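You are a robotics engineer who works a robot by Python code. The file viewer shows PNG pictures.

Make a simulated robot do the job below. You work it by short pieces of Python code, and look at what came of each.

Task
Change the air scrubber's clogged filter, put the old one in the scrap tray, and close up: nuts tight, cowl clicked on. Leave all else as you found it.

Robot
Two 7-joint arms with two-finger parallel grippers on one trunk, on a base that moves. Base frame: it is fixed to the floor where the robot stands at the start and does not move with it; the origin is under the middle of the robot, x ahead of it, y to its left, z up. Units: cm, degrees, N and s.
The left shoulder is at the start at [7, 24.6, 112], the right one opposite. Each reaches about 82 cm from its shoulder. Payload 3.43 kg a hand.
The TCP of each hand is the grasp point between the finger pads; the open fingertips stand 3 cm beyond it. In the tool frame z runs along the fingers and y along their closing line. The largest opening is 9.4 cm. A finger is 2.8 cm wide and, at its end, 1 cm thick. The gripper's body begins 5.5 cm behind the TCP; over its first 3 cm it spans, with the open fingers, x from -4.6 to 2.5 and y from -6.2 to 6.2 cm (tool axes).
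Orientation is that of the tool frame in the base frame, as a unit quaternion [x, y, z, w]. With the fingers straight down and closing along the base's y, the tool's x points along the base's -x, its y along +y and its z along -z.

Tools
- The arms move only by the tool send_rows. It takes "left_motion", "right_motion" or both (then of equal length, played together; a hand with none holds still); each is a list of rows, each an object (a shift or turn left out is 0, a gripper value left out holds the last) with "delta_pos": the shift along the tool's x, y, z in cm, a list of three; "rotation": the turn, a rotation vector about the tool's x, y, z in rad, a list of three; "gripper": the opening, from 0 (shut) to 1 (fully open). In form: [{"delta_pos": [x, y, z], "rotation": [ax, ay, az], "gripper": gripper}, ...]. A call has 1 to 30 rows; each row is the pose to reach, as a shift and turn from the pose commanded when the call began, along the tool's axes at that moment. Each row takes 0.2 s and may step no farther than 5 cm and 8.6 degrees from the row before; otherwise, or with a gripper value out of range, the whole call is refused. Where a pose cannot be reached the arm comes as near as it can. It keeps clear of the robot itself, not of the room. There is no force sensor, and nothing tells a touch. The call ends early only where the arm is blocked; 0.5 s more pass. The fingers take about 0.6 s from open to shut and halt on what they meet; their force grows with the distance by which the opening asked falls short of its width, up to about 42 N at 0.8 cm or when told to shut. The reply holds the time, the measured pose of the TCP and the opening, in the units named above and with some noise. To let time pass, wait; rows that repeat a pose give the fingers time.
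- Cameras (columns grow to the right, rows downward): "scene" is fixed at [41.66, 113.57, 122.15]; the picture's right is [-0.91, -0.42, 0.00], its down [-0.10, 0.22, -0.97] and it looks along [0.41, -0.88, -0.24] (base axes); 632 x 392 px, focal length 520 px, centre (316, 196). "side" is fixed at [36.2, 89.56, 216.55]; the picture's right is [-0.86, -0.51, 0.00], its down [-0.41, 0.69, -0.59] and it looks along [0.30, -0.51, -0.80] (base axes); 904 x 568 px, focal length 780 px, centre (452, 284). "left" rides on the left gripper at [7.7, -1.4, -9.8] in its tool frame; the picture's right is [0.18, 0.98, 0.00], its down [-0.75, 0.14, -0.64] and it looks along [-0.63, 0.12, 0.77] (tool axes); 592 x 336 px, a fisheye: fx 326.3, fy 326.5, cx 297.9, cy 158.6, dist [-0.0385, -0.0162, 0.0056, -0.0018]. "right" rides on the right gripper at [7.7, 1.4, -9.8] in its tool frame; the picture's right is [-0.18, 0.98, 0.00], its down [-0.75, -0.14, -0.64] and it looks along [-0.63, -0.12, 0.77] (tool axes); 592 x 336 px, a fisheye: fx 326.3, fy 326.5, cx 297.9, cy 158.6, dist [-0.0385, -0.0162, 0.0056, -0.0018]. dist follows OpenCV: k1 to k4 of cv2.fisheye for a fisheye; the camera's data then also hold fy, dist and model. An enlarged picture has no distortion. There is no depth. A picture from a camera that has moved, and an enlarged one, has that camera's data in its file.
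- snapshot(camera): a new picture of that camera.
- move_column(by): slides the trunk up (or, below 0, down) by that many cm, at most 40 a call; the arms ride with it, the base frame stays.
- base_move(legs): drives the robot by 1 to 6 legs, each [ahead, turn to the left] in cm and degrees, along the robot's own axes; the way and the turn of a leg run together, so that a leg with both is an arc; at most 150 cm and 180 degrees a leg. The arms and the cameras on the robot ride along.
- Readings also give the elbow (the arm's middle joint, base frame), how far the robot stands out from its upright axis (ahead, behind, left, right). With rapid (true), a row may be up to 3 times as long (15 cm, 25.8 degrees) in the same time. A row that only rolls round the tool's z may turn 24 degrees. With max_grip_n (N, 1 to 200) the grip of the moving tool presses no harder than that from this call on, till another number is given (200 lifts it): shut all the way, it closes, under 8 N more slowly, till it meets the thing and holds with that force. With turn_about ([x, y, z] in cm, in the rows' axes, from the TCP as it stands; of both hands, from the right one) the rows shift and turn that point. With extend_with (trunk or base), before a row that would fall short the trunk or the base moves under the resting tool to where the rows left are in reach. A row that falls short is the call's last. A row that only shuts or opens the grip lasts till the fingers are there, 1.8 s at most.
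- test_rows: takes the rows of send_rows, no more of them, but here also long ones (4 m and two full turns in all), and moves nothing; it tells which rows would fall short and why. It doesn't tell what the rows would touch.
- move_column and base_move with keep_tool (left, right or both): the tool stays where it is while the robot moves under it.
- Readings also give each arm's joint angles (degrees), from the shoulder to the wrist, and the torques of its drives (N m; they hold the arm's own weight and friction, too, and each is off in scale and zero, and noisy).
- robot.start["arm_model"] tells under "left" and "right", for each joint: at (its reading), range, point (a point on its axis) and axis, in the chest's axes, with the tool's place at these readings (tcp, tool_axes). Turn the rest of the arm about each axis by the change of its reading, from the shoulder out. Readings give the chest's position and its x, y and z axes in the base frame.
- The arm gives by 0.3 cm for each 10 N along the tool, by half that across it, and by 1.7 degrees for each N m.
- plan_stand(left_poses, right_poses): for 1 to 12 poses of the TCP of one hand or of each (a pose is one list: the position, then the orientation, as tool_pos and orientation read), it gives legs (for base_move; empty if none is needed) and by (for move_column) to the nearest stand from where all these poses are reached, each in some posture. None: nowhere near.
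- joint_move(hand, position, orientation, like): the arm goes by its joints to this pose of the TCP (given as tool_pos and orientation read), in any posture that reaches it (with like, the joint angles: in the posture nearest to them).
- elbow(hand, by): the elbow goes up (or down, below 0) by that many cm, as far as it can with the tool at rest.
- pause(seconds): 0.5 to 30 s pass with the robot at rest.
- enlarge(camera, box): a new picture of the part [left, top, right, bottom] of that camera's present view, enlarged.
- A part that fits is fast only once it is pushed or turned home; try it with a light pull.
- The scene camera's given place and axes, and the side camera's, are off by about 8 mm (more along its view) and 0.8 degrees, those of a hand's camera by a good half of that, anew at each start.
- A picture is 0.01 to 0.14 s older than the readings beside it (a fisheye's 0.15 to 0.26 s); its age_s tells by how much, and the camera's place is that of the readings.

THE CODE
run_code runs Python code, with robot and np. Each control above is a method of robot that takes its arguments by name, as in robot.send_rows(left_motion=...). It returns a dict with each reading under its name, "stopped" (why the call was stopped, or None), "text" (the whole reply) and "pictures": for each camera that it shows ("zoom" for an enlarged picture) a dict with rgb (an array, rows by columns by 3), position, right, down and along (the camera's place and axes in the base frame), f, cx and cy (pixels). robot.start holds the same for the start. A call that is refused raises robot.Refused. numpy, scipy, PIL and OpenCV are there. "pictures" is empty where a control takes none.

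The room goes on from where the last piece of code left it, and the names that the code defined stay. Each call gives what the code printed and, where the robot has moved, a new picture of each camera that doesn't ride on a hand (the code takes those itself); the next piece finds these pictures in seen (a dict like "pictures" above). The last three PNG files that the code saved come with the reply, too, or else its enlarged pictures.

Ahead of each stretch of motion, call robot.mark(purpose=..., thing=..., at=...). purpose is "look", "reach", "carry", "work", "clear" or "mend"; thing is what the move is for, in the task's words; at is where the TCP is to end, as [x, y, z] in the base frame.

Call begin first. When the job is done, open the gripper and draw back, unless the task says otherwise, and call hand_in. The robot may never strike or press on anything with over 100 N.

Request:
begin()

```text
The code runs in /workdir/runs/start0.
time_s: 0.0
left_tool_pos: [48.77, 3.0, 104.18]
left_orientation: [0.0, 1.0, -0.001, 0.001]
left_width: 9.39
left_joint angles: [151.3, -5.4, 30.8, 90.3, 9.2, -73.7, 55.5]
left_joint torques: [12.58, 5.65, 1.74, -6.58, 0.06, 0.03, 0.08]
left_elbow: [22.7, 20.35, 135.84]
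right_tool_pos: [42.51, -40.51, 107.56]
right_orientation: [0.0, 1.0, 0.0, -0.001]
right_width: 9.39
right_joint angles: [168.2, -0.9, -27.0, 108.4, 27.1, -72.4, -9.6]
right_joint torques: [10.07, -2.48, -0.78, -5.76, -0.09, 0.01, 0.11]
right_elbow: [15.67, -25.5, 139.93]
trunk travel left (down, up): [-70.0, 14.0]
robot x, y, heading: [-0.08, 0.0, -0.1]
stands out: [54.8, 27.2, 30.9, 46.7]
chest position: [0.01, 0.01, 111.83]
chest axes: [[1.0, 0.0, -0.0001], [0.0, 1.0, 0.0001], [0.0001, -0.0001, 1.0]]
at 0 s; pictures: scene, side
```

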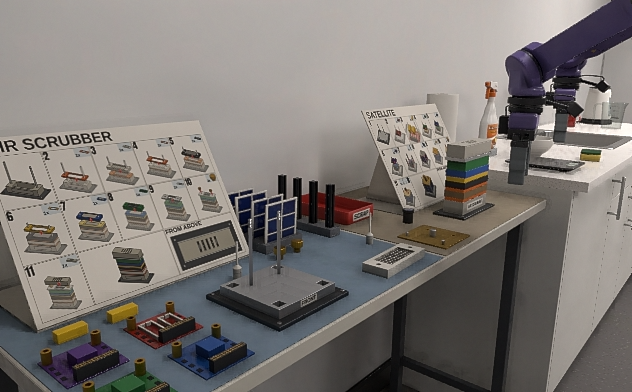

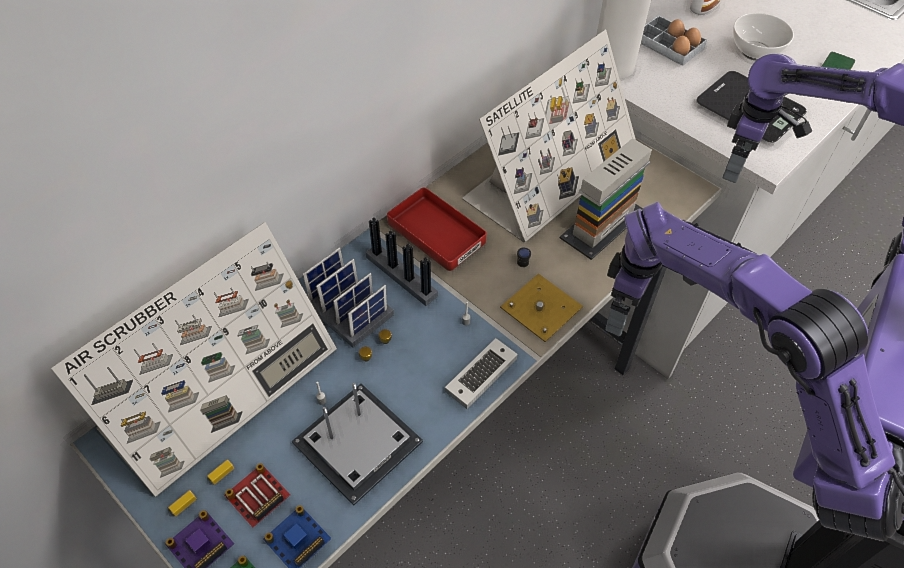

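```python
from PIL import Image
import json
print({k:(v if k!='pictures' else list(v)) for k,v in robot.start.items() if k!='text'})
def save(p,name):
    Image.fromarray(np.asarray(p['rgb']).astype('uint8')).save(name)
r=robot.enlarge(camera='scene',box=[0,110,260,340]); save(r['pictures']['zoom'],'a.png')
r=robot.enlarge(camera='side',box=[40,210,350,500]); save(r['pictures']['zoom'],'b.png')
r=robot.enlarge(camera='side',box=[540,120,680,270]); save(r['pictures']['zoom'],'c.png')
print({k:v for k,v in r['pictures']['zoom'].items() if k!='rgb'}, r['pictures']['zoom']['rgb'].shape)
```

```text
{'stopped': None, 'time_s': 0.0, 'left_tool_pos': [48.77, 3.0, 104.18], 'left_orientation': [0.0, 1.0, -0.001, 0.001], 'left_width': 9.39, 'left_joint angles': [151.3, -5.4, 30.8, 90.3, 9.2, -73.7, 55.5], 'left_joint torques': [12.58, 5.65, 1.74, -6.58, 0.06, 0.03, 0.08], 'left_elbow': [22.7, 20.35, 135.84], 'right_tool_pos': [42.51, -40.51, 107.56], 'right_orientation': [0.0, 1.0, 0.0, -0.001], 'right_width': 9.39, 'right_joint angles': [168.2, -0.9, -27.0, 108.4, 27.1, -72.4, -9.6], 'right_joint torques': [10.07, -2.48, -0.78, -5.76, -0.09, 0.01, 0.11], 'right_elbow': [15.67, -25.5, 139.93], 'trunk travel left (down, up)': [-70.0, 14.0], 'robot x, y, heading': [-0.08, 0.0, -0.1], 'stands out': [54.8, 27.2, 30.9, 46.7], 'chest position': [0.01, 0.01, 111.83], 'chest axes': [[1.0, 0.0, -0.0001], [0.0, 1.0, 0.0001], [0.0001, -0.0001, 1.0]], 'pictures': ['scene', 'right', 'left', 'side'], 'arm_model': {'left': {'at': [151.26, -5.43, 30.8, 90.29, 9.22, -73.69, 55.47], 'range': [[-66.0, 170.0], [-23.0, 147.0], [-147.0, 147.0], [2.0, 144.0], [-164.0, 164.0], [-164.0, 164.0], [-172.0, 172.0]], 'point': [[6.99, 17.72, 0.01], [6.99, 24.64, 0.01], [11.14, 23.82, 7.59], [23.01, 20.39, 23.93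], [32.23, 14.65, 21.59], [48.77, 3.07, 11.13], [48.77, 3.06, 5.63]], 'axis': [[0.0, -1.0, 0.0001], [-0.8768, 0.0001, 0.4808], [-0.4786, 0.0946, -0.8729], [0.4881, 0.8551, -0.175], [-0.7275, 0.5093, 0.4598], [-0.7141, -0.4896, 0.5003], [-0.0005, 0.0011, 1.0]], 'slides': [False, False, False, False, False, False, False], 'tcp': [48.78, 3.05, -7.87], 'tool_axes': [[-1.0, 0.0009, -0.0005], [0.0009, 1.0, -0.0011], [0.0005, -0.0011, -1.0]]}, 'right': {'at': [168.16, -0.89, -27.04, 108.43, 27.1, -72.45, -9.63], 'range': [[-66.0, 170.0], [-23.0, 147.0], [-147.0, 147.0], [2.0, 144.0], [-164.0, 164.0], [-164.0, 164.0], [-172.0, 172.0]], 'point': [[6.99, -17.69, 0.01], [6.99, -24.62, 0.01], [8.77, -24.48, 8.51], [15.51, -25.51, 27.82], [25.08, -30.56, 25.32], [42.45, -40.48, 14.49], [42.45, -40.48, 8.99]], 'axis': [[0.0, -1.0, 0.0001], [0.9788, 0.0, -0.2051], [0.205, 0.0157, 0.9786], [0.4421, 0.8906, -0.1069], [0.7636, -0.4362, -0.476], [-0.1445, -0.8539, -0.4999], [0.0002, -0.0003, -1.0]], 'slides': [False, False, False, False, False, False, False], 'tcp': [42.45, -40.49, -4.51], 'tool_axes': [[-1.0, -0.0002, -0.0002], [-0.0002, 1.0, -0.0003], [0.0002, -0.0003, -1.0]]}}}
{'position': array([ 36.2 ,  89.56, 216.55]), 'right': array([-0.8629, -0.5054,  0.    ]), 'down': array([-0.4064,  0.6937, -0.5947]), 'along': array([ 0.3006, -0.5131, -0.804 ]), 'f': 2954.7, 'cx': -146.3, 'cy': 621.0, 'age_s': 0.064} (568, 904, 3)
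at 0 s; pictures: a.png, b.png, c.png
```

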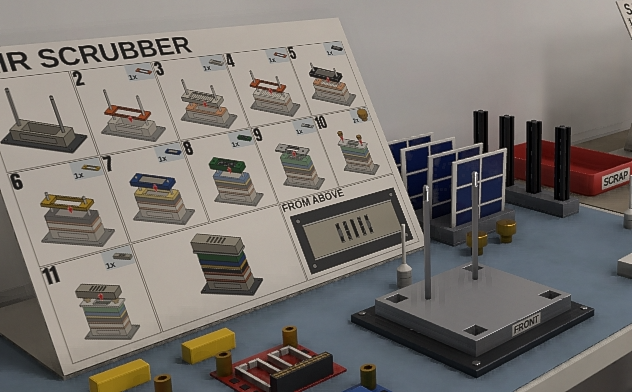

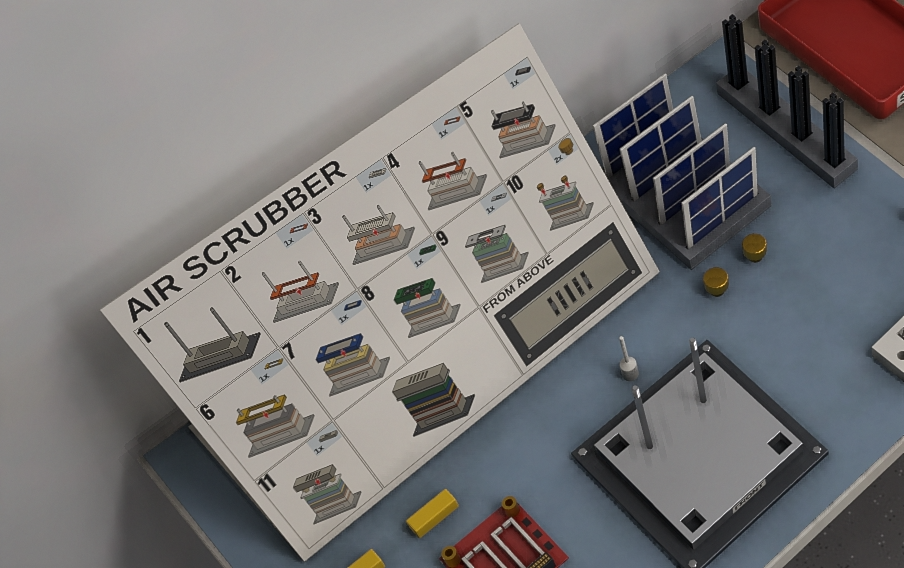

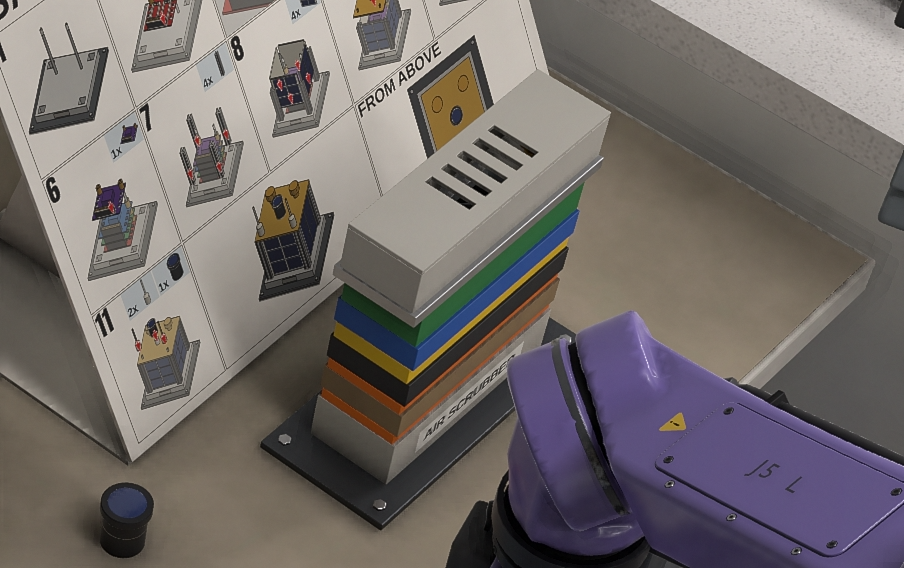

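```python
def Z(cam,box,name):
    r=robot.enlarge(camera=cam,box=box); p=r['pictures']['zoom']; save(p,name); return p
Z('scene',[0,135,105,215],'a.png')
Z('scene',[100,120,215,200],'b.png')
Z('scene',[0,190,130,280],'c.png')
```

```text
at 0 s; pictures: a.png, b.png, c.png
```

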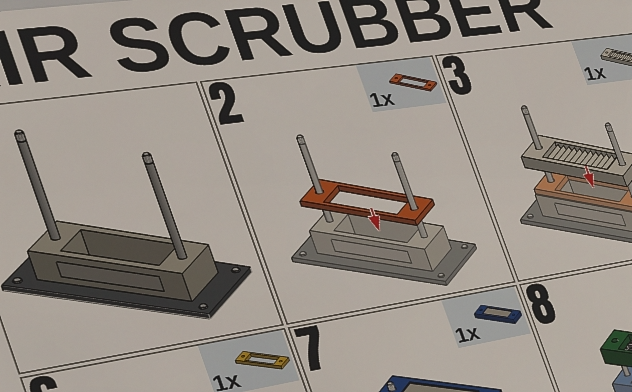

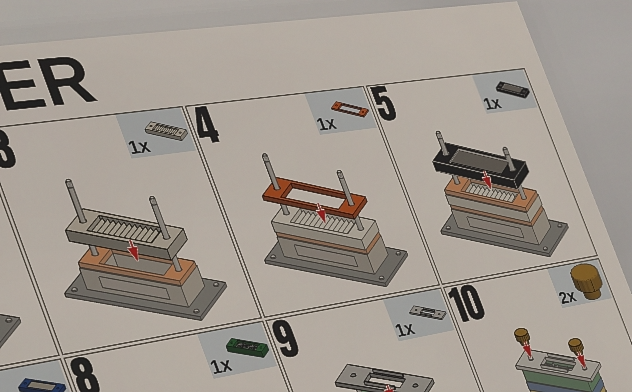

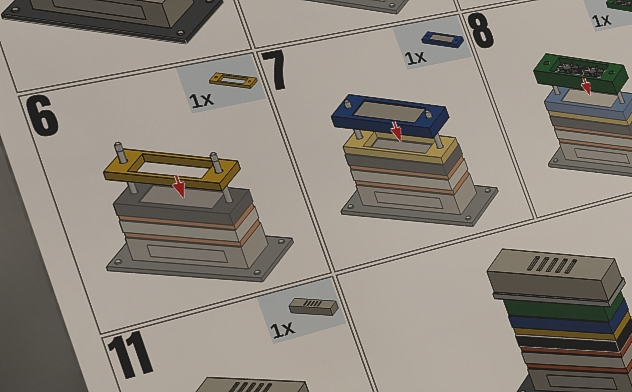

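```python
Z('side',[75,320,215,410],'a.png')
Z('side',[180,250,320,340],'b.png')
Z('side',[110,345,260,490],'c.png')
```

```text
at 0 s; pictures: a.png, b.png, c.png
```

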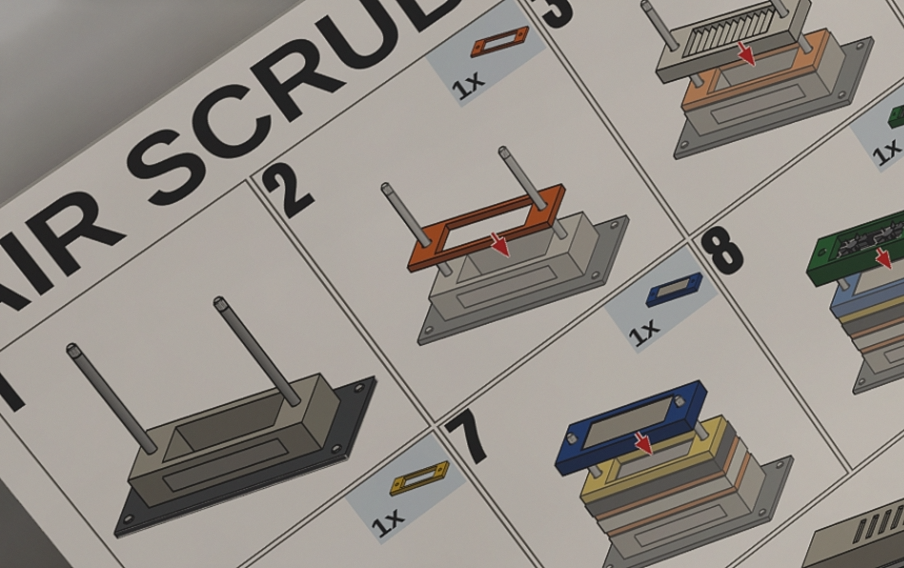

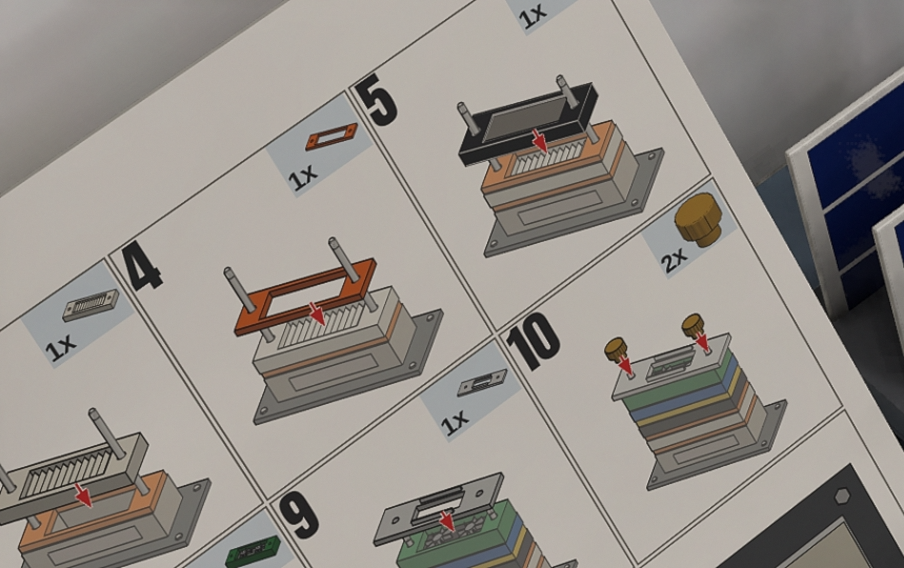

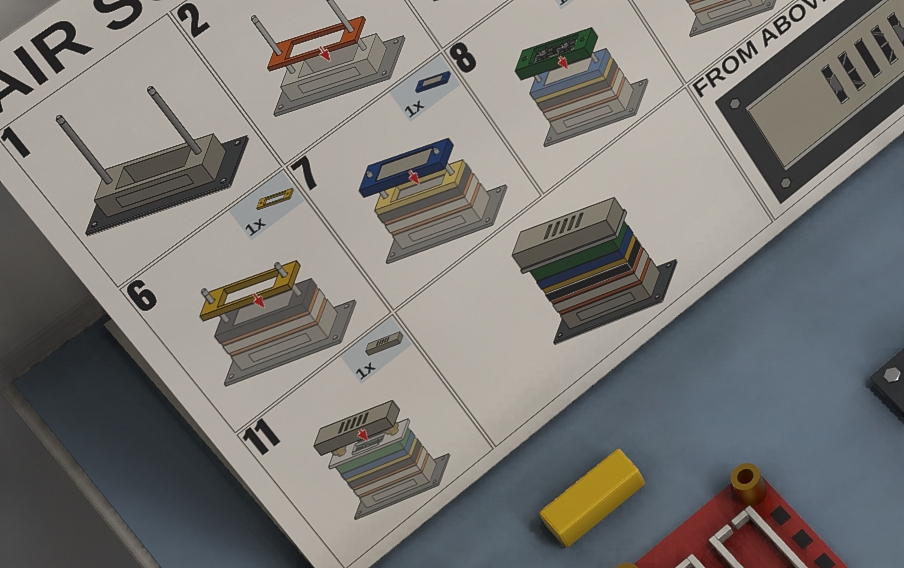

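```python
Z('scene',[410,125,530,230],'a.png')
Z('scene',[345,220,460,290],'b.png')
Z('side',[420,290,560,420],'c.png')
```

```text
at 0 s; pictures: a.png, b.png, c.png
```

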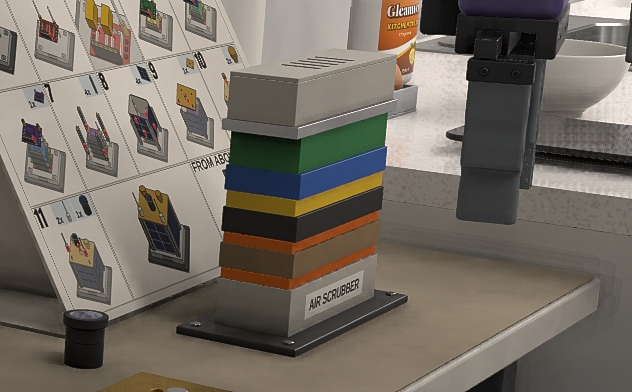

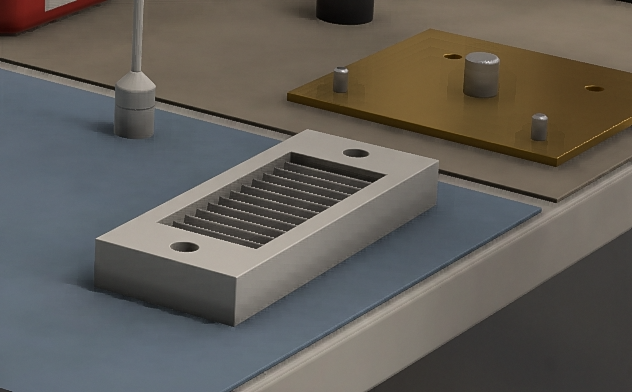

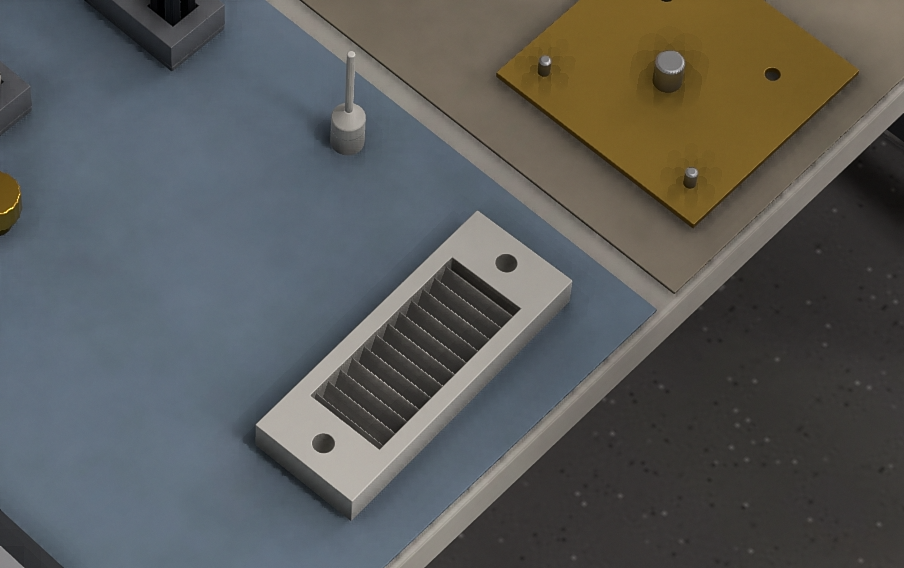

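```python
import cv2
P0=robot.start['pictures']
for k,p in P0.items(): print(k,{a:(b if a!='rgb' else b.shape) for a,b in p.items()})
def ray(p,u,v):
    if p.get('model') and 'fish' in str(p.get('model')):
        K=np.array([[p['f'],0,p['cx']],[0,p.get('fy',p['f']),p['cy']],[0,0,1.]])
        xy=cv2.fisheye.undistortPoints(np.array([[[u,v]]],float),K,np.array(p['dist'],float))[0,0]
        x,y=xy
    else:
        x=(u-p['cx'])/p['f']; y=(v-p['cy'])/p['f']
    d=np.array(p['along'])+x*np.array(p['right'])+y*np.array(p['down'])
    return np.array(p['position'],float),d/np.linalg.norm(d)
def tri(*obs):
    A=np.zeros((3,3));b=np.zeros(3);rs=[]
    for p,u,v in obs:
        o,d=ray(p,u,v);M=np.eye(3)-np.outer(d,d);A+=M;b+=M@o;rs.append((o,M))
    X=np.linalg.solve(A,b)
    return X.round(2),[round(float(np.linalg.norm(M@(X-o))),2) for o,M in rs]
def onz(p,u,v,z):
    o,d=ray(p,u,v);return o+d*(z-o[2])/d[2]
def proj(p,X):
    X=np.atleast_2d(np.array(X,float))-np.array(p['position'])
    c=np.stack([X@np.array(p['right']),X@np.array(p['down']),X@np.array(p['along'])],1)
    if p.get('model') and 'fish' in str(p.get('model')):
        K=np.array([[p['f'],0,p['cx']],[0,p.get('fy',p['f']),p['cy']],[0,0,1.]])
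        return cv2.fisheye.projectPoints(c[None],np.zeros(3),np.zeros(3),K,np.array(p['dist'],float))[0][0]
    return np.stack([p['cx']+p['f']*c[:,0]/c[:,2],p['cy']+p['f']*c[:,1]/c[:,2]],1)
sA=Z('scene',[410,125,530,230],'a.png'); sB=Z('scene',[345,220,460,290],'b.png')
dA=Z('side',[540,120,680,270],'c.png'); dB=Z('side',[420,290,560,420],'c.png')
print('filter corners')
for a,b in [((95,238),(256,426)),((236,277),(352,502)),((439,160),(572,281)),((306,129),(477,211)),((184,247),(323,443)),((356,153),(506,263)),((235,324),(352,519))]:
    print(tri((sB,*a),(dB,*b)))
print('scrubber')
for n,a,b in [('cowl top near-left',(230,70),(349,226)),('cowl top near-right',(297,81),(421,274)),('cowl top far right',(395,55),(610,113)),('base corner',(294,350),(381,524)),('base corner2',(176,326),(261,444)),('bolt',(197,323),(285,439)),('bolt',(281,340),(380,504)),('lens',(85,316),(127,500))]:
    print(n,tri((sA,*a),(dA,*b)))
save(P0['left'],'a.png');save(P0['right'],'b.png')
```

```text
scene {'position': array([ 41.66, 113.57, 122.15]), 'right': array([-0.906 , -0.4232,  0.    ]), 'down': array([-0.1008,  0.2159, -0.9712]), 'along': array([ 0.411 , -0.8799, -0.2382]), 'f': 520.4, 'cx': 316.0, 'cy': 196.0, 'age_s': 0.099, 'rgb': (392, 632, 3)}
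right {'position': array([ 34.9 , -39.11, 117.15]), 'right': array([ 1.838e-01,  9.829e-01, -5.000e-04]), 'down': array([ 0.753 , -0.1405,  0.6429]), 'along': array([ 0.6319, -0.1185, -0.7659]), 'f': 326.3, 'cx': 297.9, 'cy': 158.6, 'fy': 326.5, 'dist': array([-0.0385, -0.0162,  0.0056, -0.0018]), 'model': 'fisheye', 'age_s': 0.216, 'rgb': (336, 592, 3)}
left {'position': array([ 41.08,   1.66, 113.95]), 'right': array([-0.1827,  0.9832, -0.001 ]), 'down': array([0.7533, 0.1406, 0.6424]), 'along': array([ 0.6317,  0.1166, -0.7663]), 'f': 326.3, 'cx': 297.9, 'cy': 158.6, 'fy': 326.5, 'dist': array([-0.0385, -0.0162,  0.0056, -0.0018]), 'model': 'fisheye', 'age_s': 0.217, 'rgb': (336, 592, 3)}
side {'position': array([ 36.2 ,  89.56, 216.55]), 'right': array([-0.8629, -0.5054,  0.    ]), 'down': array([-0.4064,  0.6937, -0.5947]), 'along': array([ 0.3006, -0.5131, -0.804 ]), 'f': 780.3, 'cx': 452.0, 'cy': 284.0, 'age_s': 0.064, 'rgb': (568, 904, 3)}
filter corners
(array([72.7 , 28.53, 87.52]), [0.67, 0.67])
(array([67.42, 29.58, 87.4 ]), [0.62, 0.62])
(array([64.36, 15.15, 87.25]), [0.72, 0.72])
(array([69.68, 14.07, 87.34]), [0.75, 0.75])
(array([69.84, 27.75, 87.4 ]), [0.67, 0.67])
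(array([67.29, 15.81, 87.3 ]), [0.74, 0.74])
(array([67.42, 29.52, 85.75]), [0.63, 0.63])
scrubber
cowl top near-left (array([ 67.87, -17.86, 103.91]), [1.01, 1.01])
cowl top near-right (array([ 63.28, -16.9 , 103.57]), [1.01, 1.01])
cowl top far right (array([ 59.16, -33.05, 103.58]), [1.1, 1.1])
base corner (array([ 61.88, -14.76,  85.88]), [0.95, 0.95])
base corner2 (array([ 70.19, -16.49,  86.12]), [0.97, 0.97])
bolt (array([ 69.04, -17.41,  86.26]), [1.06, 1.06])
bolt (array([ 62.71, -15.84,  86.14]), [0.72, 0.72])
lens (array([74.15, -7.  , 88.73]), [0.97, 0.97])
at 0 s; pictures: c.png, a.png, b.png
```

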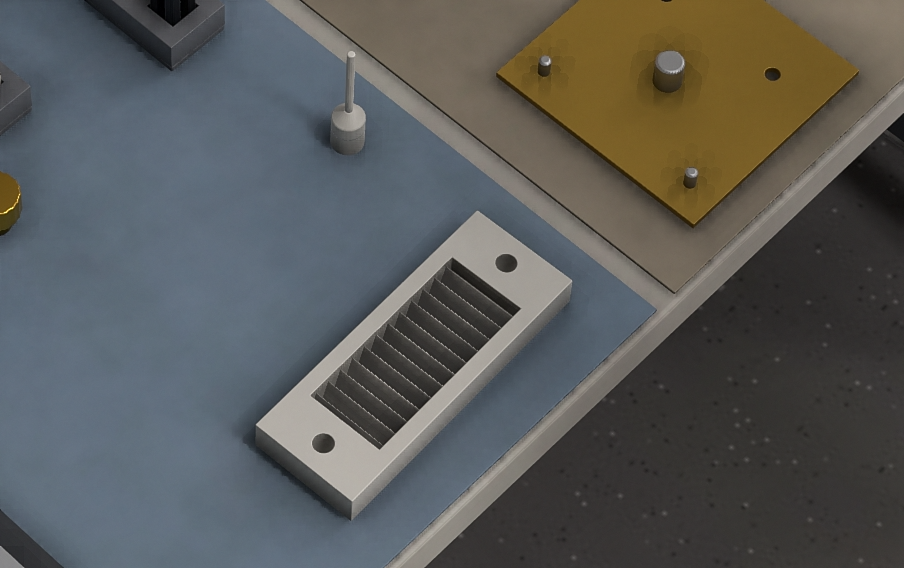

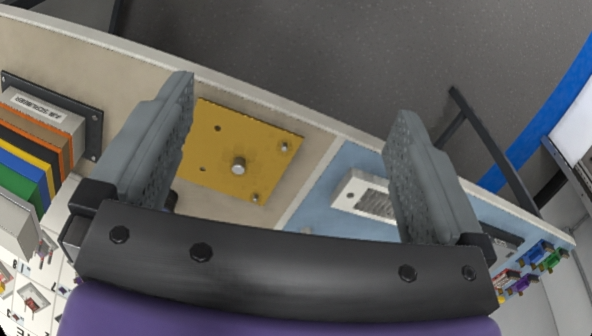

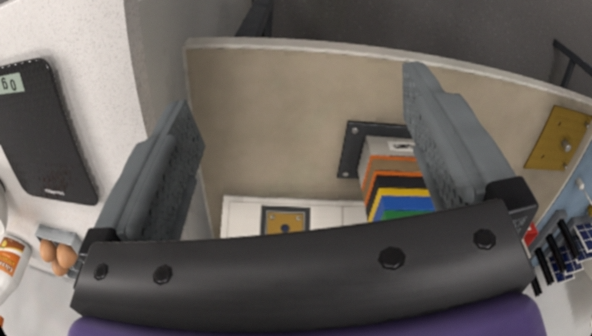

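```python
sA=Z('scene',[420,135,525,200],'a.png'); sA2=Z('scene',[420,165,525,230],'b.png')
dC=Z('side',[440,100,740,360],'c.png')
```

```text
at 0 s; pictures: a.png, b.png, c.png
```

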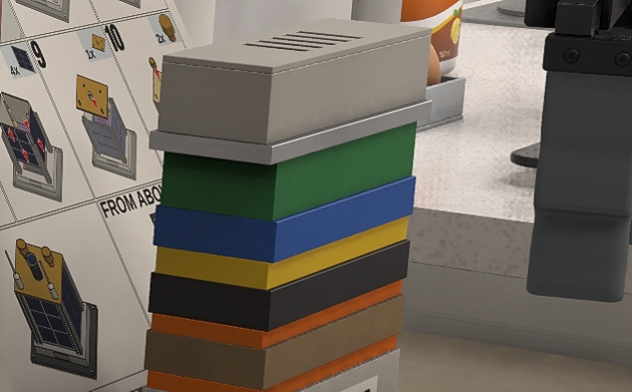

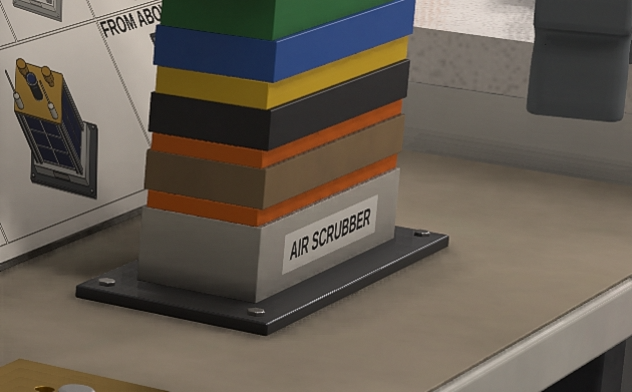

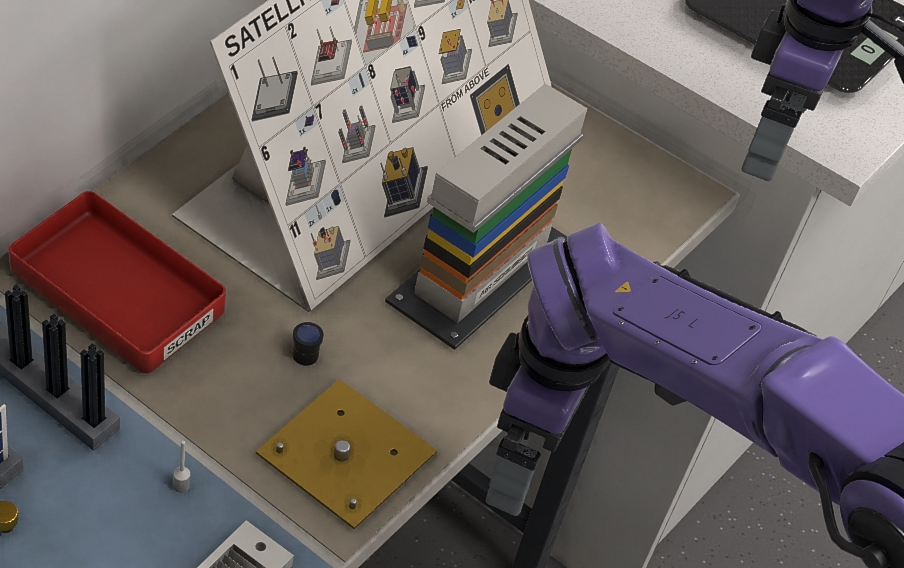

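```python
Z('scene',[115,165,220,230],'a.png'); Z('scene',[5,235,110,305],'b.png')
Z('side',[200,285,330,370],'c.png')
```

```text
at 0 s; pictures: a.png, b.png, c.png
```

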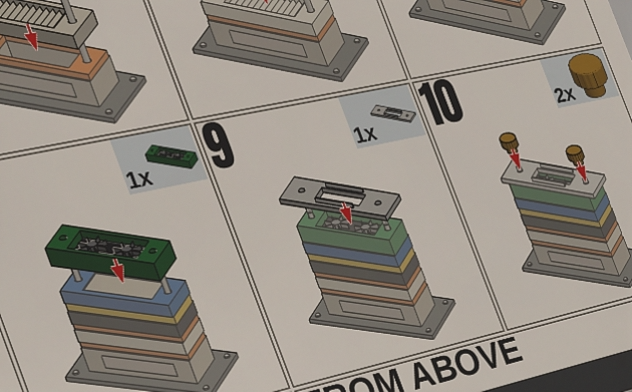

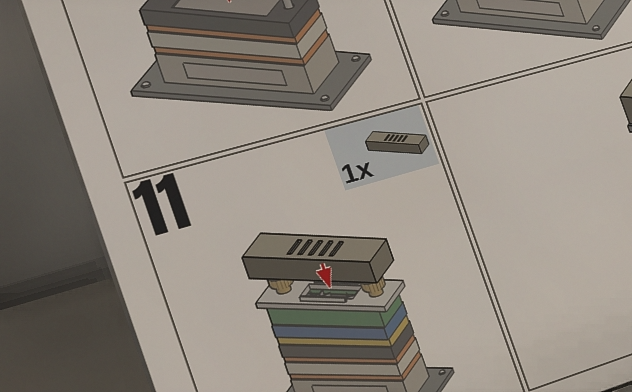

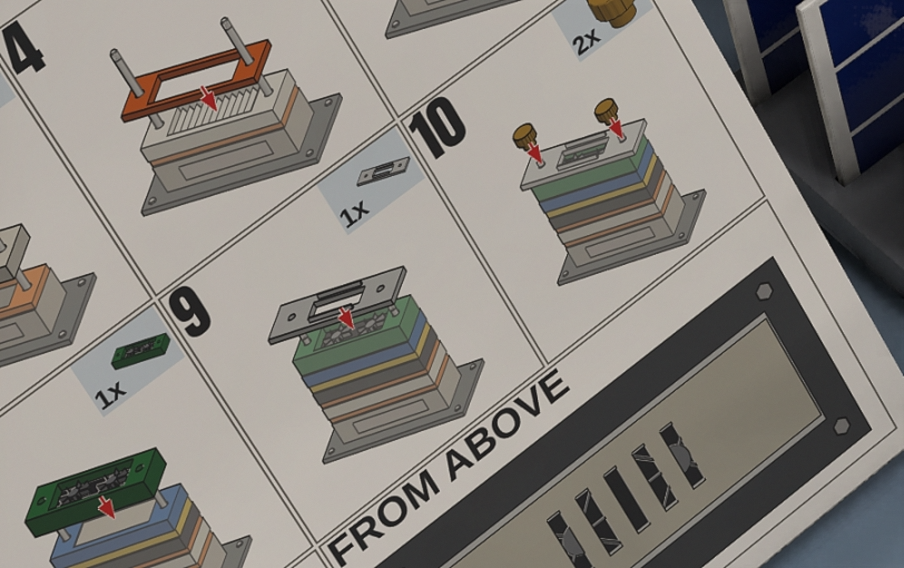

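```python
L1=Z('left',[170,80,350,220],'a.png'); L2=Z('left',[0,50,130,200],'b.png'); R1=Z('right',[300,90,440,220],'c.png')
```

```text
at 0 s; pictures: a.png, b.png, c.png
```

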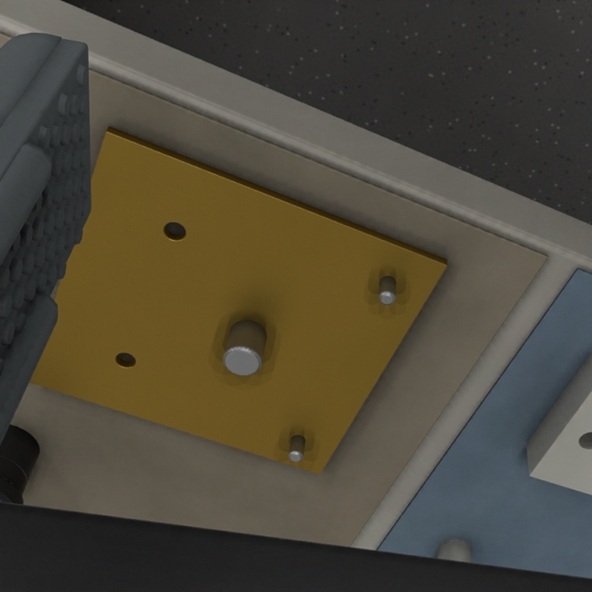

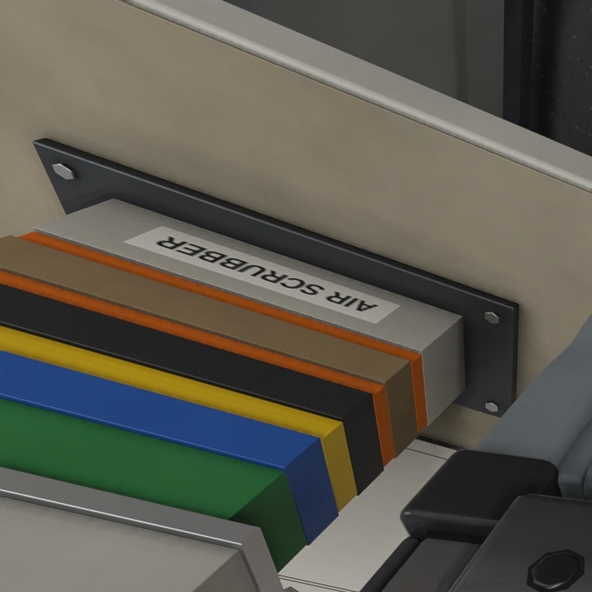

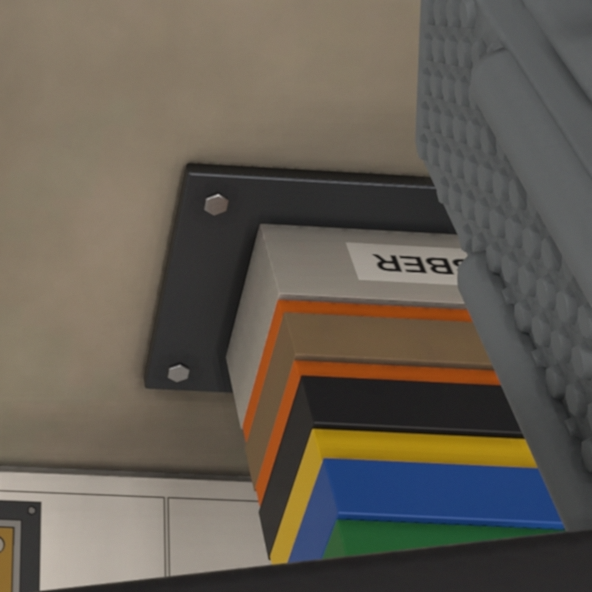

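```python
sT=Z('scene',[290,180,420,260],'a.png'); dT=Z('side',[360,170,530,320],'b.png'); sE=Z('scene',[470,100,590,230],'c.png')
```

```text
at 0 s; pictures: a.png, b.png, c.png
```

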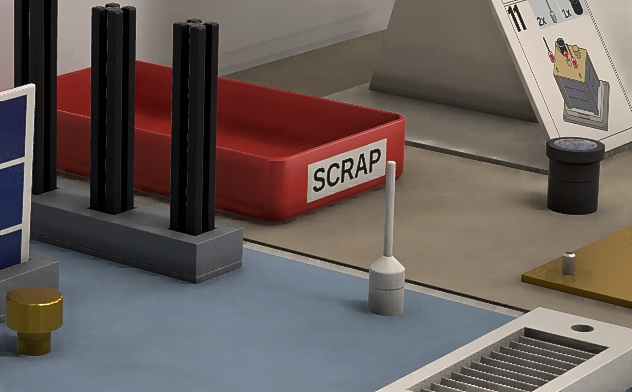

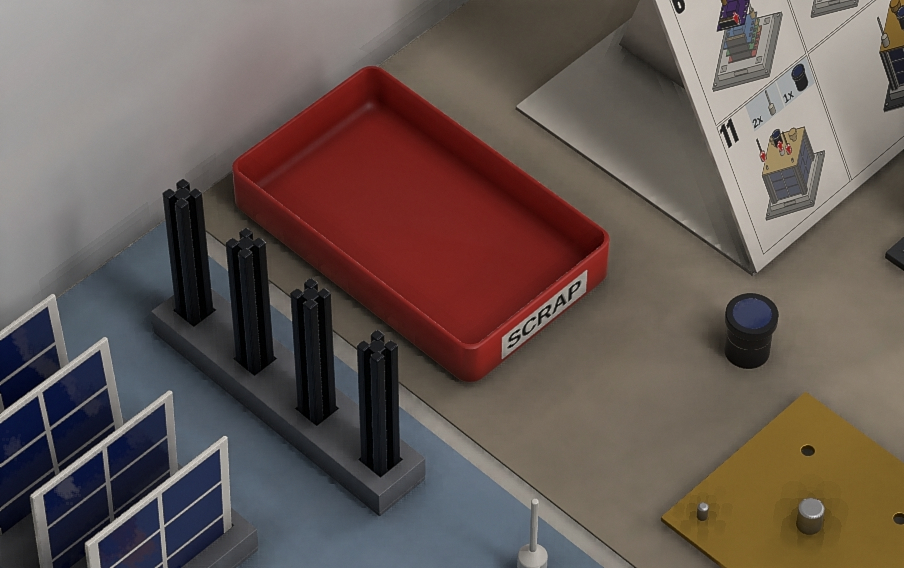

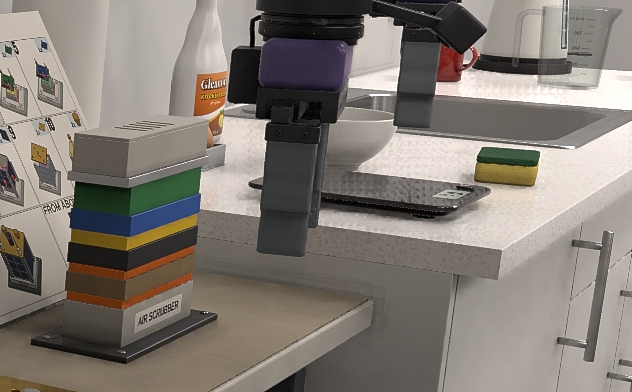

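```python
from scipy.spatial.transform import Rotation as Rot
from scipy.optimize import least_squares
np.set_printoptions(precision=3,suppress=True,linewidth=160)
for p,c in [(sA,'scene'),(sA2,'scene'),(sB,'scene'),(sT,'scene'),(sE,'scene'),(dA,'side'),(dB,'side'),(dC,'side'),(dT,'side'),(L1,'left'),(L2,'left'),(R1,'right')]: p['cam']=c
for c in P0: P0[c]['cam']=c
CAL={c:np.zeros(6) for c in ['scene','side','left','right']}
# correction in the camera's own (unzoomed) axes
def camaxes(p): return np.stack([p['right'],p['down'],p['along']],1)
print(camaxes(L1),camaxes(P0['left']),L1['f'],L1['cx'],L1['cy'])
def poseof(r,h): return np.array(r[h+'_tool_pos'],float),Rot.from_quat(r[h+'_orientation']).as_matrix()
for p in (L1,L2,P0['left']): p['Rt']=poseof(robot.start,'left')[1]
for p in (R1,P0['right']): p['Rt']=poseof(robot.start,'right')[1]
def corr(p,cal=None):
    c=(cal or CAL)[p['cam']]; Rt=p.get('Rt',np.eye(3))
    q=dict(p); dR=Rot.from_rotvec(Rt@c[3:]).as_matrix()
    q['position']=np.array(p['position'])+Rt@c[:3]
    for k in ('right','down','along'): q[k]=dR@np.array(p[k])
    return q
OBS={
'holeA':[(dB,772,74),(sB,594,89),(L1,175,231)],
'holeB':[(dT,808,451),(sB,453,57),(L1,125,360)],
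'peg':[(dB,669,62),(sB,482,58),(L1,242,361)],
'pin1':[(dB,691,173),(sB,540,116),(L1,387,297)],
'pin2':[(dB,544,60),(sB,341,69),(L1,296,456)],
'gcorner':[(dB,694,222),(sB,556,161),(L1,446,265)],
'boltFL':[(dA,380,504),(sA2,257,310),(L2,492,317)],
'boltBL':[(dA,285,439),(sA2,107,281),(L2,492,407)],
'boltFR':[(sA2,422,232),(L2,63,172),(R1,216,205)],
'f1':[(sB,95,238),(dB,256,426)],'f2':[(sB,236,277),(dB,352,502)],'f3':[(sB,439,160),(dB,572,281)],'f4':[(sB,306,129),(dB,477,211),(L1,531,477)],
'fh1':[(sB,184,247),(dB,323,443)],'fh2':[(sB,356,153),(dB,506,263)],'f2b':[(sB,235,324),(dB,352,519)],
'cowlBL':[(sA,161,57),(dA,349,226)],'cowlFL':[(sA,272,69),(dA,421,274)],'cowlFR':[(sA,431,26),(dA,610,113)],
'blueFL':[(sA,274,222),(dA,417,349),(L2,285,469)],
'blueFR':[(sA,415,176),(dA,578,211),(R1,338,517)],
'blackFL':[(sA,269,291),(dA,409,385),(L2,342,419)],
'blackFR':[(sA,409,240),(dA,568,248),(R1,314,426)],
'baseFL':[(sA2,259,226),(dA,394,446),(L2,421,352)],
'baseFR':[(sA2,400,168),(R1,280,298),(L2,33,231)],
'ant':[(sT,391,162),(dT,535,501)],
'matc':[(sB,541,210),(dB,657,311),(L1,579,269)],
}
def bundle(OBS,cams=('scene','side','left','right'),sig=None,verbose=True):
    names=list(OBS); X0=np.array([tri(*[(corr(p),u,v) for p,u,v in OBS[n]])[0] for n in names])
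    pri={'scene':(0.8,0.8),'side':(0.8,0.8),'left':(0.45,0.45),'right':(0.45,0.45)}
    def unpack(x):
        cal=dict(CAL); 
        for i,c in enumerate(cams): cal[c]=x[6*i:6*i+6]
        return cal,x[6*len(cams):].reshape(-1,3)
    def f(x):
        cal,X=unpack(x); res=[]
        for n,Xi in zip(names,X):
            for p,u,v in OBS[n]:
                res+=list((proj(corr(p,cal),Xi)[0]-[u,v])/1.5)
        for c in cams:
            res+=list(cal[c][:3]/pri[c][0]*1.5)+list(np.degrees(cal[c][3:])/pri[c][1]*1.5)
        return np.array(res)
    s=least_squares(f,np.r_[np.concatenate([CAL[c] for c in cams]),X0.ravel()],loss='soft_l1')
    cal,X=unpack(s.x)
    if verbose:
        for c in cams: print(c,cal[c][:3],np.degrees(cal[c][3:]))
        for n,Xi in zip(names,X): print(n,Xi.round(2),[round(float(np.linalg.norm(proj(corr(p,cal),Xi)[0]-[u,v])),1) for p,u,v in OBS[n]])
    return cal,dict(zip(names,X))
CAL,PT=bundle(OBS)
```

```text
[[-0.183  0.753  0.632]
 [ 0.983  0.141  0.117]
 [-0.001  0.642 -0.766]] [[-0.183  0.753  0.632]
 [ 0.983  0.141  0.117]
 [-0.001  0.642 -0.766]] 1000.8 426.8 325.3
scene [ 0.212 -0.231  0.379] [-0.183  0.21   0.163]
side [0.108 0.089 0.266] [-0.666 -0.122 -0.945]
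left [ 0.266 -0.016 -0.053] [ 0.251  0.01  -0.203]
right [-0.111  0.056  0.337] [ 0.043 -0.094 -0.039]
holeA [61.77 -3.38 85.5 ] [0.1, 0.1, 0.1]
holeB [68.12 -5.07 85.54] [0.6, 0.0, 0.4]
peg [65.93 -0.55 87.06] [0.8, 0.5, 0.3]
pin1 [62.49  4.19 86.46] [0.9, 0.7, 0.5]
pin2 [71.2   1.9  86.54] [1.0, 0.7, 0.8]
gcorner [61.42  6.07 85.45] [2.1, 1.7, 1.0]
boltFL [ 62.38 -19.14  85.92] [0.6, 0.3, 0.9]
boltBL [ 69.16 -20.92  85.94] [0.3, 0.2, 0.5]
boltFR [ 57.77 -36.46  85.86] [0.8, 0.6, 0.9]
f1 [73.16 25.91 87.08] [0.3, 0.4]
f2 [67.77 27.07 87.01] [0.1, 0.2]
f3 [64.54 12.46 86.97] [0.1, 0.2]
f4 [69.97 11.29 87.03] [0.6, 0.5, 0.9]
fh1 [70.23 25.16 86.99] [0.2, 0.2]
fh2 [67.53 13.08 86.98] [0.3, 0.3]
f2b [67.78 26.96 85.3 ] [0.1, 0.1]
cowlBL [ 67.95 -21.11 103.91] [0.9, 1.2]
cowlFL [ 63.15 -19.76 103.9 ] [0.3, 0.5]
cowlFR [ 58.84 -36.13 104.03] [0.1, 0.1]
blueFL [ 62.76 -20.86  97.25] [0.3, 0.3, 0.1]
blueFR [ 58.91 -35.21  97.27] [1.0, 0.4, 0.5]
blackFL [ 62.76 -20.89  94.25] [0.5, 0.4, 0.5]
blackFR [ 58.91 -35.19  94.27] [0.4, 0.1, 0.2]
baseFL [ 62.78 -20.82  89.16] [1.2, 0.4, 1.3]
baseFR [ 58.93 -35.16  89.14] [1.0, 0.1, 1.3]
ant [77.42  9.72 92.22] [0.1, 0.1]
matc [60.96 10.88 85.06] [0.5, 1.1, 0.8]
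at 0 s; pictures: none, as the robot has not moved
```

```python
from PIL import ImageDraw
def T(*obs): return tri(*[(corr(p),u,v) for p,u,v in obs])
def OZ(p,u,v,z): return onz(corr(p),u,v,z).round(2)
def ortho(p,z,xr,yr,s=10,grid=5):
    xs=np.arange(xr[1],xr[0],-1/s); ys=np.arange(yr[1],yr[0],-1/s)
    X,Y=np.meshgrid(xs,ys,indexing='ij'); uv=proj(corr(p),np.c_[X.ravel(),Y.ravel(),np.full(X.size,z)]).astype('float32')
    im=cv2.remap(np.asarray(p['rgb']).astype('uint8'),uv[:,0].reshape(X.shape),uv[:,1].reshape(X.shape),cv2.INTER_LINEAR)
    im=Image.fromarray(im); d=ImageDraw.Draw(im)
    for x in np.arange(np.ceil(xr[0]/grid)*grid,xr[1],grid):
        for y in np.arange(np.ceil(yr[0]/grid)*grid,yr[1],grid):
            a,b=(yr[1]-y)*s,(xr[1]-x)*s; d.ellipse([a-1,b-1,a+1,b+1],fill=(255,255,0))
        d.text((0,(xr[1]-x)*s-5),f'{x:g}',fill=(0,255,255))
    for y in np.arange(np.ceil(yr[0]/grid)*grid,yr[1],grid): d.text(((yr[1]-y)*s-8,0),f'{y:g}',fill=(0,255,255))
    return im
dW=Z('side',[280,100,760,500],'a.png'); dW['cam']='side'
ortho(dW,85.1,(40,110),(-65,50),9).save('a.png')
ortho(P0['right'],85.1,(40,90),(-70,-10),12).save('b.png')
print('tray',T((sT,275,158),(dT,474,347)),T((sT,403,116),(dT,608,238)),OZ(dT,234,168,88.6),OZ(dT,372,67,88.6))
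print('poster bottom',OZ(dT,754,271,85.1),'table corner',OZ(dC,739,195,85), T((sE,372,299),(dC,739,195)))
print('counter corner',T((sE,499,251),(dC,860,184)))
print('lens',T((sT,576,145),(dT,752,312)),'post',T((sT,197,22),(dT,377,338)))
print('poster top',T((P0['scene'] ,361,109),(P0['side'],481,121)),T((P0['scene'],436,104),(P0['side'],607,31)))
# heights at the front-left corner of the stack
C=np.array([62.77,-20.86])
def zat(p,u,v,xy):
    o,d=ray(corr(p),u,v); t=((xy-o[:2])@d[:2])/(d[:2]@d[:2]); return round(o[2]+t*d[2],2)
for n,uv in dict(blue_t=(274,222),blue_b=(273,262),black_t=(269,291),black_b=(268,331),filt_t=(265,350),filt_b=(264,390)).items(): print(n,zat(sA,*uv,C))
C2=np.array([63.0,-19.4])
for n,uv in dict(cowl_t=(272,69),plate_t=(271,148),plate_b=(271,165)).items(): print(n,zat(sA,*uv,C2))
for n,uv in dict(base_t=(259,226),base_b=(256,302)).items(): print(n,zat(sA2,*uv,C))
print('plate',T((sA,271,148),(dA,413,323)),T((sA,431,101),(dA,603,157)),T((sA,150,131),(dA,334,271)))
```

```text
tray (array([86.69,  0.03, 88.85]), [0.13, 0.13]) (array([ 83.83, -10.73,  88.86]), [0.0, 0.0]) [105.43  -4.91  88.6 ] [102.59 -15.91  88.6 ]
poster bottom [ 76.63 -15.64  85.1 ] table corner [ 43.75 -52.82  85.  ] (array([ 43.78, -52.8 ,  85.02]), [0.04, 0.04])
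counter corner (array([ 33.1 , -54.47,  90.6 ]), [0.05, 0.05])
lens (array([ 74.3 , -10.11,  88.56]), [0.04, 0.04]) post (array([87.86,  7.83, 97.25]), [0.09, 0.09])
poster top (array([ 90.09, -17.83, 112.29]), [0.27, 0.27]) (array([ 79.72, -59.07, 111.65]), [0.05, 0.05])
blue_t 97.27
blue_b 95.55
black_t 94.28
black_b 92.54
filt_t 91.7
filt_b 89.94
cowl_t 103.96
plate_t 100.65
plate_b 99.94
base_t 89.2
base_b 85.82
plate (array([ 62.89, -19.31, 100.67]), [0.02, 0.02]) (array([ 58.6 , -36.4 , 100.58]), [0.01, 0.01]) (array([ 68.13, -20.62, 100.8 ]), [0.02, 0.02])
at 0 s; pictures: a.png, b.png
```

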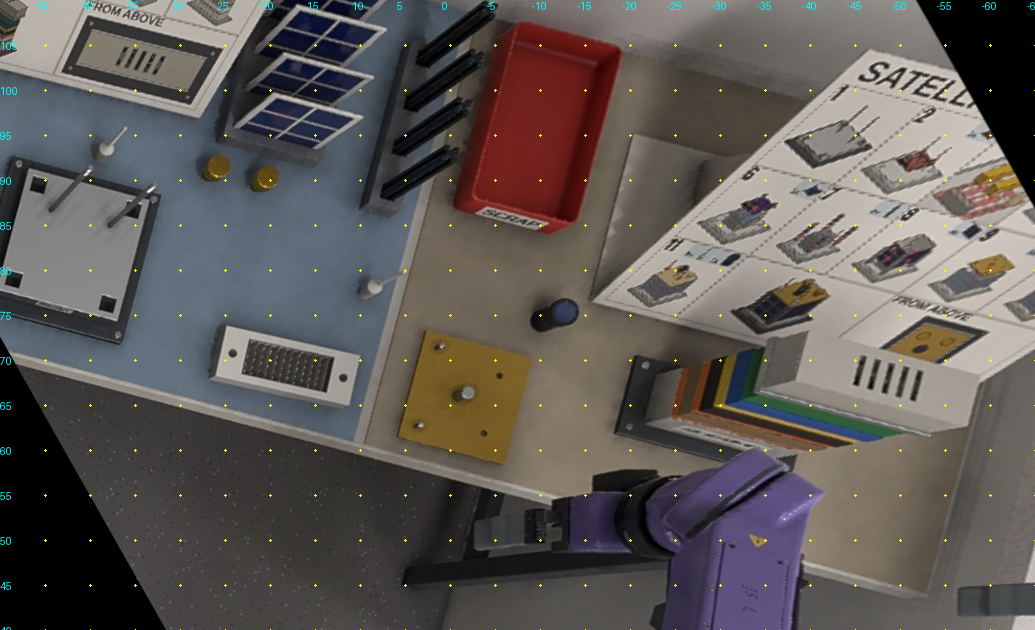

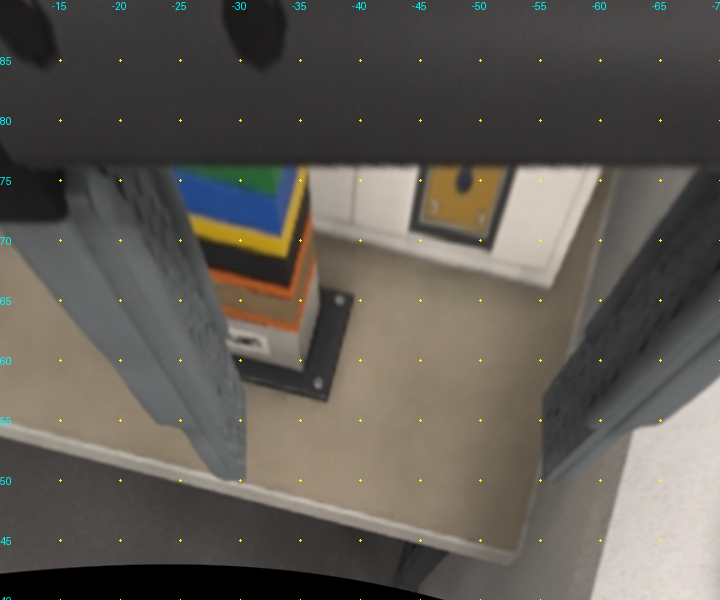

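```python
O=np.array([63.5,-28.75,0.]); TH=np.radians(-15.04)
nB=np.array([np.cos(TH),np.sin(TH),0]); uB=np.array([-np.sin(TH),np.cos(TH),0])
def W(a,b,z): return O+a*nB+b*uB+np.array([0,0,z])
def B(X): X=np.array(X,float); return np.array([(X-O)@nB,(X-O)@uB,X[2]])
def Rz(d): return Rot.from_euler('z',d,degrees=True).as_matrix()
R0=np.diag([-1.,1,-1])
def RB(yaw): return Rz(np.degrees(TH)+yaw)@R0   # yaw 0: camera toward robot; +90: camera to the right; -90: camera to the left
print(RB(90)[:,0],RB(-90)[:,0])
AM=robot.start['arm_model']
def fk(h,q):
    m=AM[h]; R=np.eye(3); t=np.zeros(3); pts=[]
    for i in range(7):
        p=np.array(m['point'][i]); ax=np.array(m['axis'][i]); pts.append(R@p+t)
        Ri=Rot.from_rotvec(ax/np.linalg.norm(ax)*np.radians(q[i]-m['at'][i])).as_matrix()
        t=R@(p-Ri@p)+t; R=R@Ri
    return R@np.array(m['tcp'])+t, R@np.array(m['tool_axes']).T, np.array(pts)
def ik(h,pos,R,stand,q0,w=0.002):
    x,y,hd,cz=stand; Rc=Rz(hd); p=Rc.T@(np.array(pos)-[x,y,cz]); Rr=Rc.T@R
    rg=np.array(AM[h]['range'])
    def f(q):
        a,b,_=fk(h,q); return np.r_[a-p,30*Rot.from_matrix(b@Rr.T).as_rotvec(),w*(q-q0)]
    s=least_squares(f,np.clip(q0,rg[:,0]+2.1,rg[:,1]-2.1),bounds=(rg[:,0]+2,rg[:,1]-2))
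    pts=fk(h,s.x)[2]@Rc.T+[x,y,cz]
    return s.x,np.linalg.norm(s.fun[:6]),pts
def arc(L,t):
    c=L*np.sinc(np.radians(t)/2/np.pi); return c*np.cos(np.radians(t/2)),c*np.sin(np.radians(t/2)),t
for L,t in [(24.5,-24)]:
    x,y,hd=arc(L,t); print('stand',x,y,B([x,y,0]))
    for cz in (112,):
        st=(x,y,hd,cz)
        for h,lst in dict(right=[(0,0,104,90),(0,0,118,90),(0,0,96,90),(-8.5,-19.5,88.3,90),(1,-19.5,88.3,90),(0,-6.2,105,0),(0,6.2,105,0),(-10,-25,112,90)],left=[(0,0,93,-90),(0,0,110,-90),(0,6.2,105,0),(-7.2,47.7,88.3,-90),(24,28.2,88.6,-90),(24,28.2,88.6,-180),(24,28.2,88.6,90),(24,28.2,97,90),(-2,15,88.2,-90)]).items():
            for a,b,z,yw in lst:
                q0=np.array(AM[h]['at'],float); 
                q,e,pts=ik(h,W(a,b,z),RB(yw),st,q0)
                print(h,(a,b,z,yw),q.round(0),round(e,2),B(pts[3]).round(0))
for i in range(4):
    r=robot.snapshot(camera='scene'); print({k:v for k,v in r.items() if k not in('pictures','text')})
```

```text
[-0.259 -0.966  0.   ] [0.259 0.966 0.   ]
stand 23.789799126178192 -5.056677905080933 [-44.498  12.577   0.   ]
right (0, 0, 104, 90) [160.  -8.  25. 100.  17. -69. -53.] 0.0 [-29.  -9. 138.]
right (0, 0, 118, 90) [168.  -7.  24.  85.  31. -97. -45.] 0.0 [-32.  -9. 139.]
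right (0, 0, 96, 90) [152. -10.  25. 103.  10. -55. -55.] 0.0 [-25.  -9. 136.]
right (-8.5, -19.5, 88.3, 90) [152.  15.   3. 126. -23. -34. -67.] 0.0 [-27. -23. 135.]
right (1, -19.5, 88.3, 90) [140.  10.   7. 104.  -9. -44. -73.] 0.0 [-22. -21. 132.]
right (0, -6.2, 105, 0) [166. -21.   7. 103.  41. -73.  13.] 0.0 [-31.  -4. 137.]
right (0, 6.2, 105, 0) [164. -21.  25.  94.  33. -74.  37.] 0.0 [-30.  -3. 137.]
right (-10, -25, 112, 90) [ 168.   64.   35.  115.  -17. -120.  -20.] 0.0 [-40. -39. 125.]
left (0, 0, 93, -90) [130.  -7.  47.  88. -20. -66.  -2.] 0.0 [-12.  27. 129.]
left (0, 0, 110, -90) [143.  -3.  54.  79.  -1. -92.   1.] 0.0 [-16.  29. 134.]
left (0, 6.2, 105, 0) [158.  -8.  33.  95.  14. -72.  66.] 0.0 [-22.  28. 137.]
left (-7.2, 47.7, 88.3, -90) [168.  25. -30. 135. -30. -30. -75.] 0.01 [-24.  48. 136.]
left (24, 28.2, 88.6, -90) [110.  18.  32.  54. -17. -78. -45.] 0.0 [ -6.  39. 119.]
left (24, 28.2, 88.6, -180) [ 105.   23.   45.   53.  -30.  -83. -129.] 0.0 [ -6.  41. 117.]
left (24, 28.2, 88.6, 90) [114.   2.   1.  53.  17. -72. 118.] 0.0 [ -6.  33. 121.]
left (24, 28.2, 97, 90) [123.   3.   2.  54.  20. -82. 123.] 0.0 [ -8.  33. 125.]
left (-2, 15, 88.2, -90) [135.  14.  36. 116. -41. -51.  -3.] 0.0 [-11.  38. 130.]
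{'stopped': None, 'taken': ''}
{'stopped': None, 'taken': ''}
{'stopped': None, 'taken': ''}
{'stopped': None, 'taken': ''}
at 0 s; pictures: none, as the robot has not moved
```

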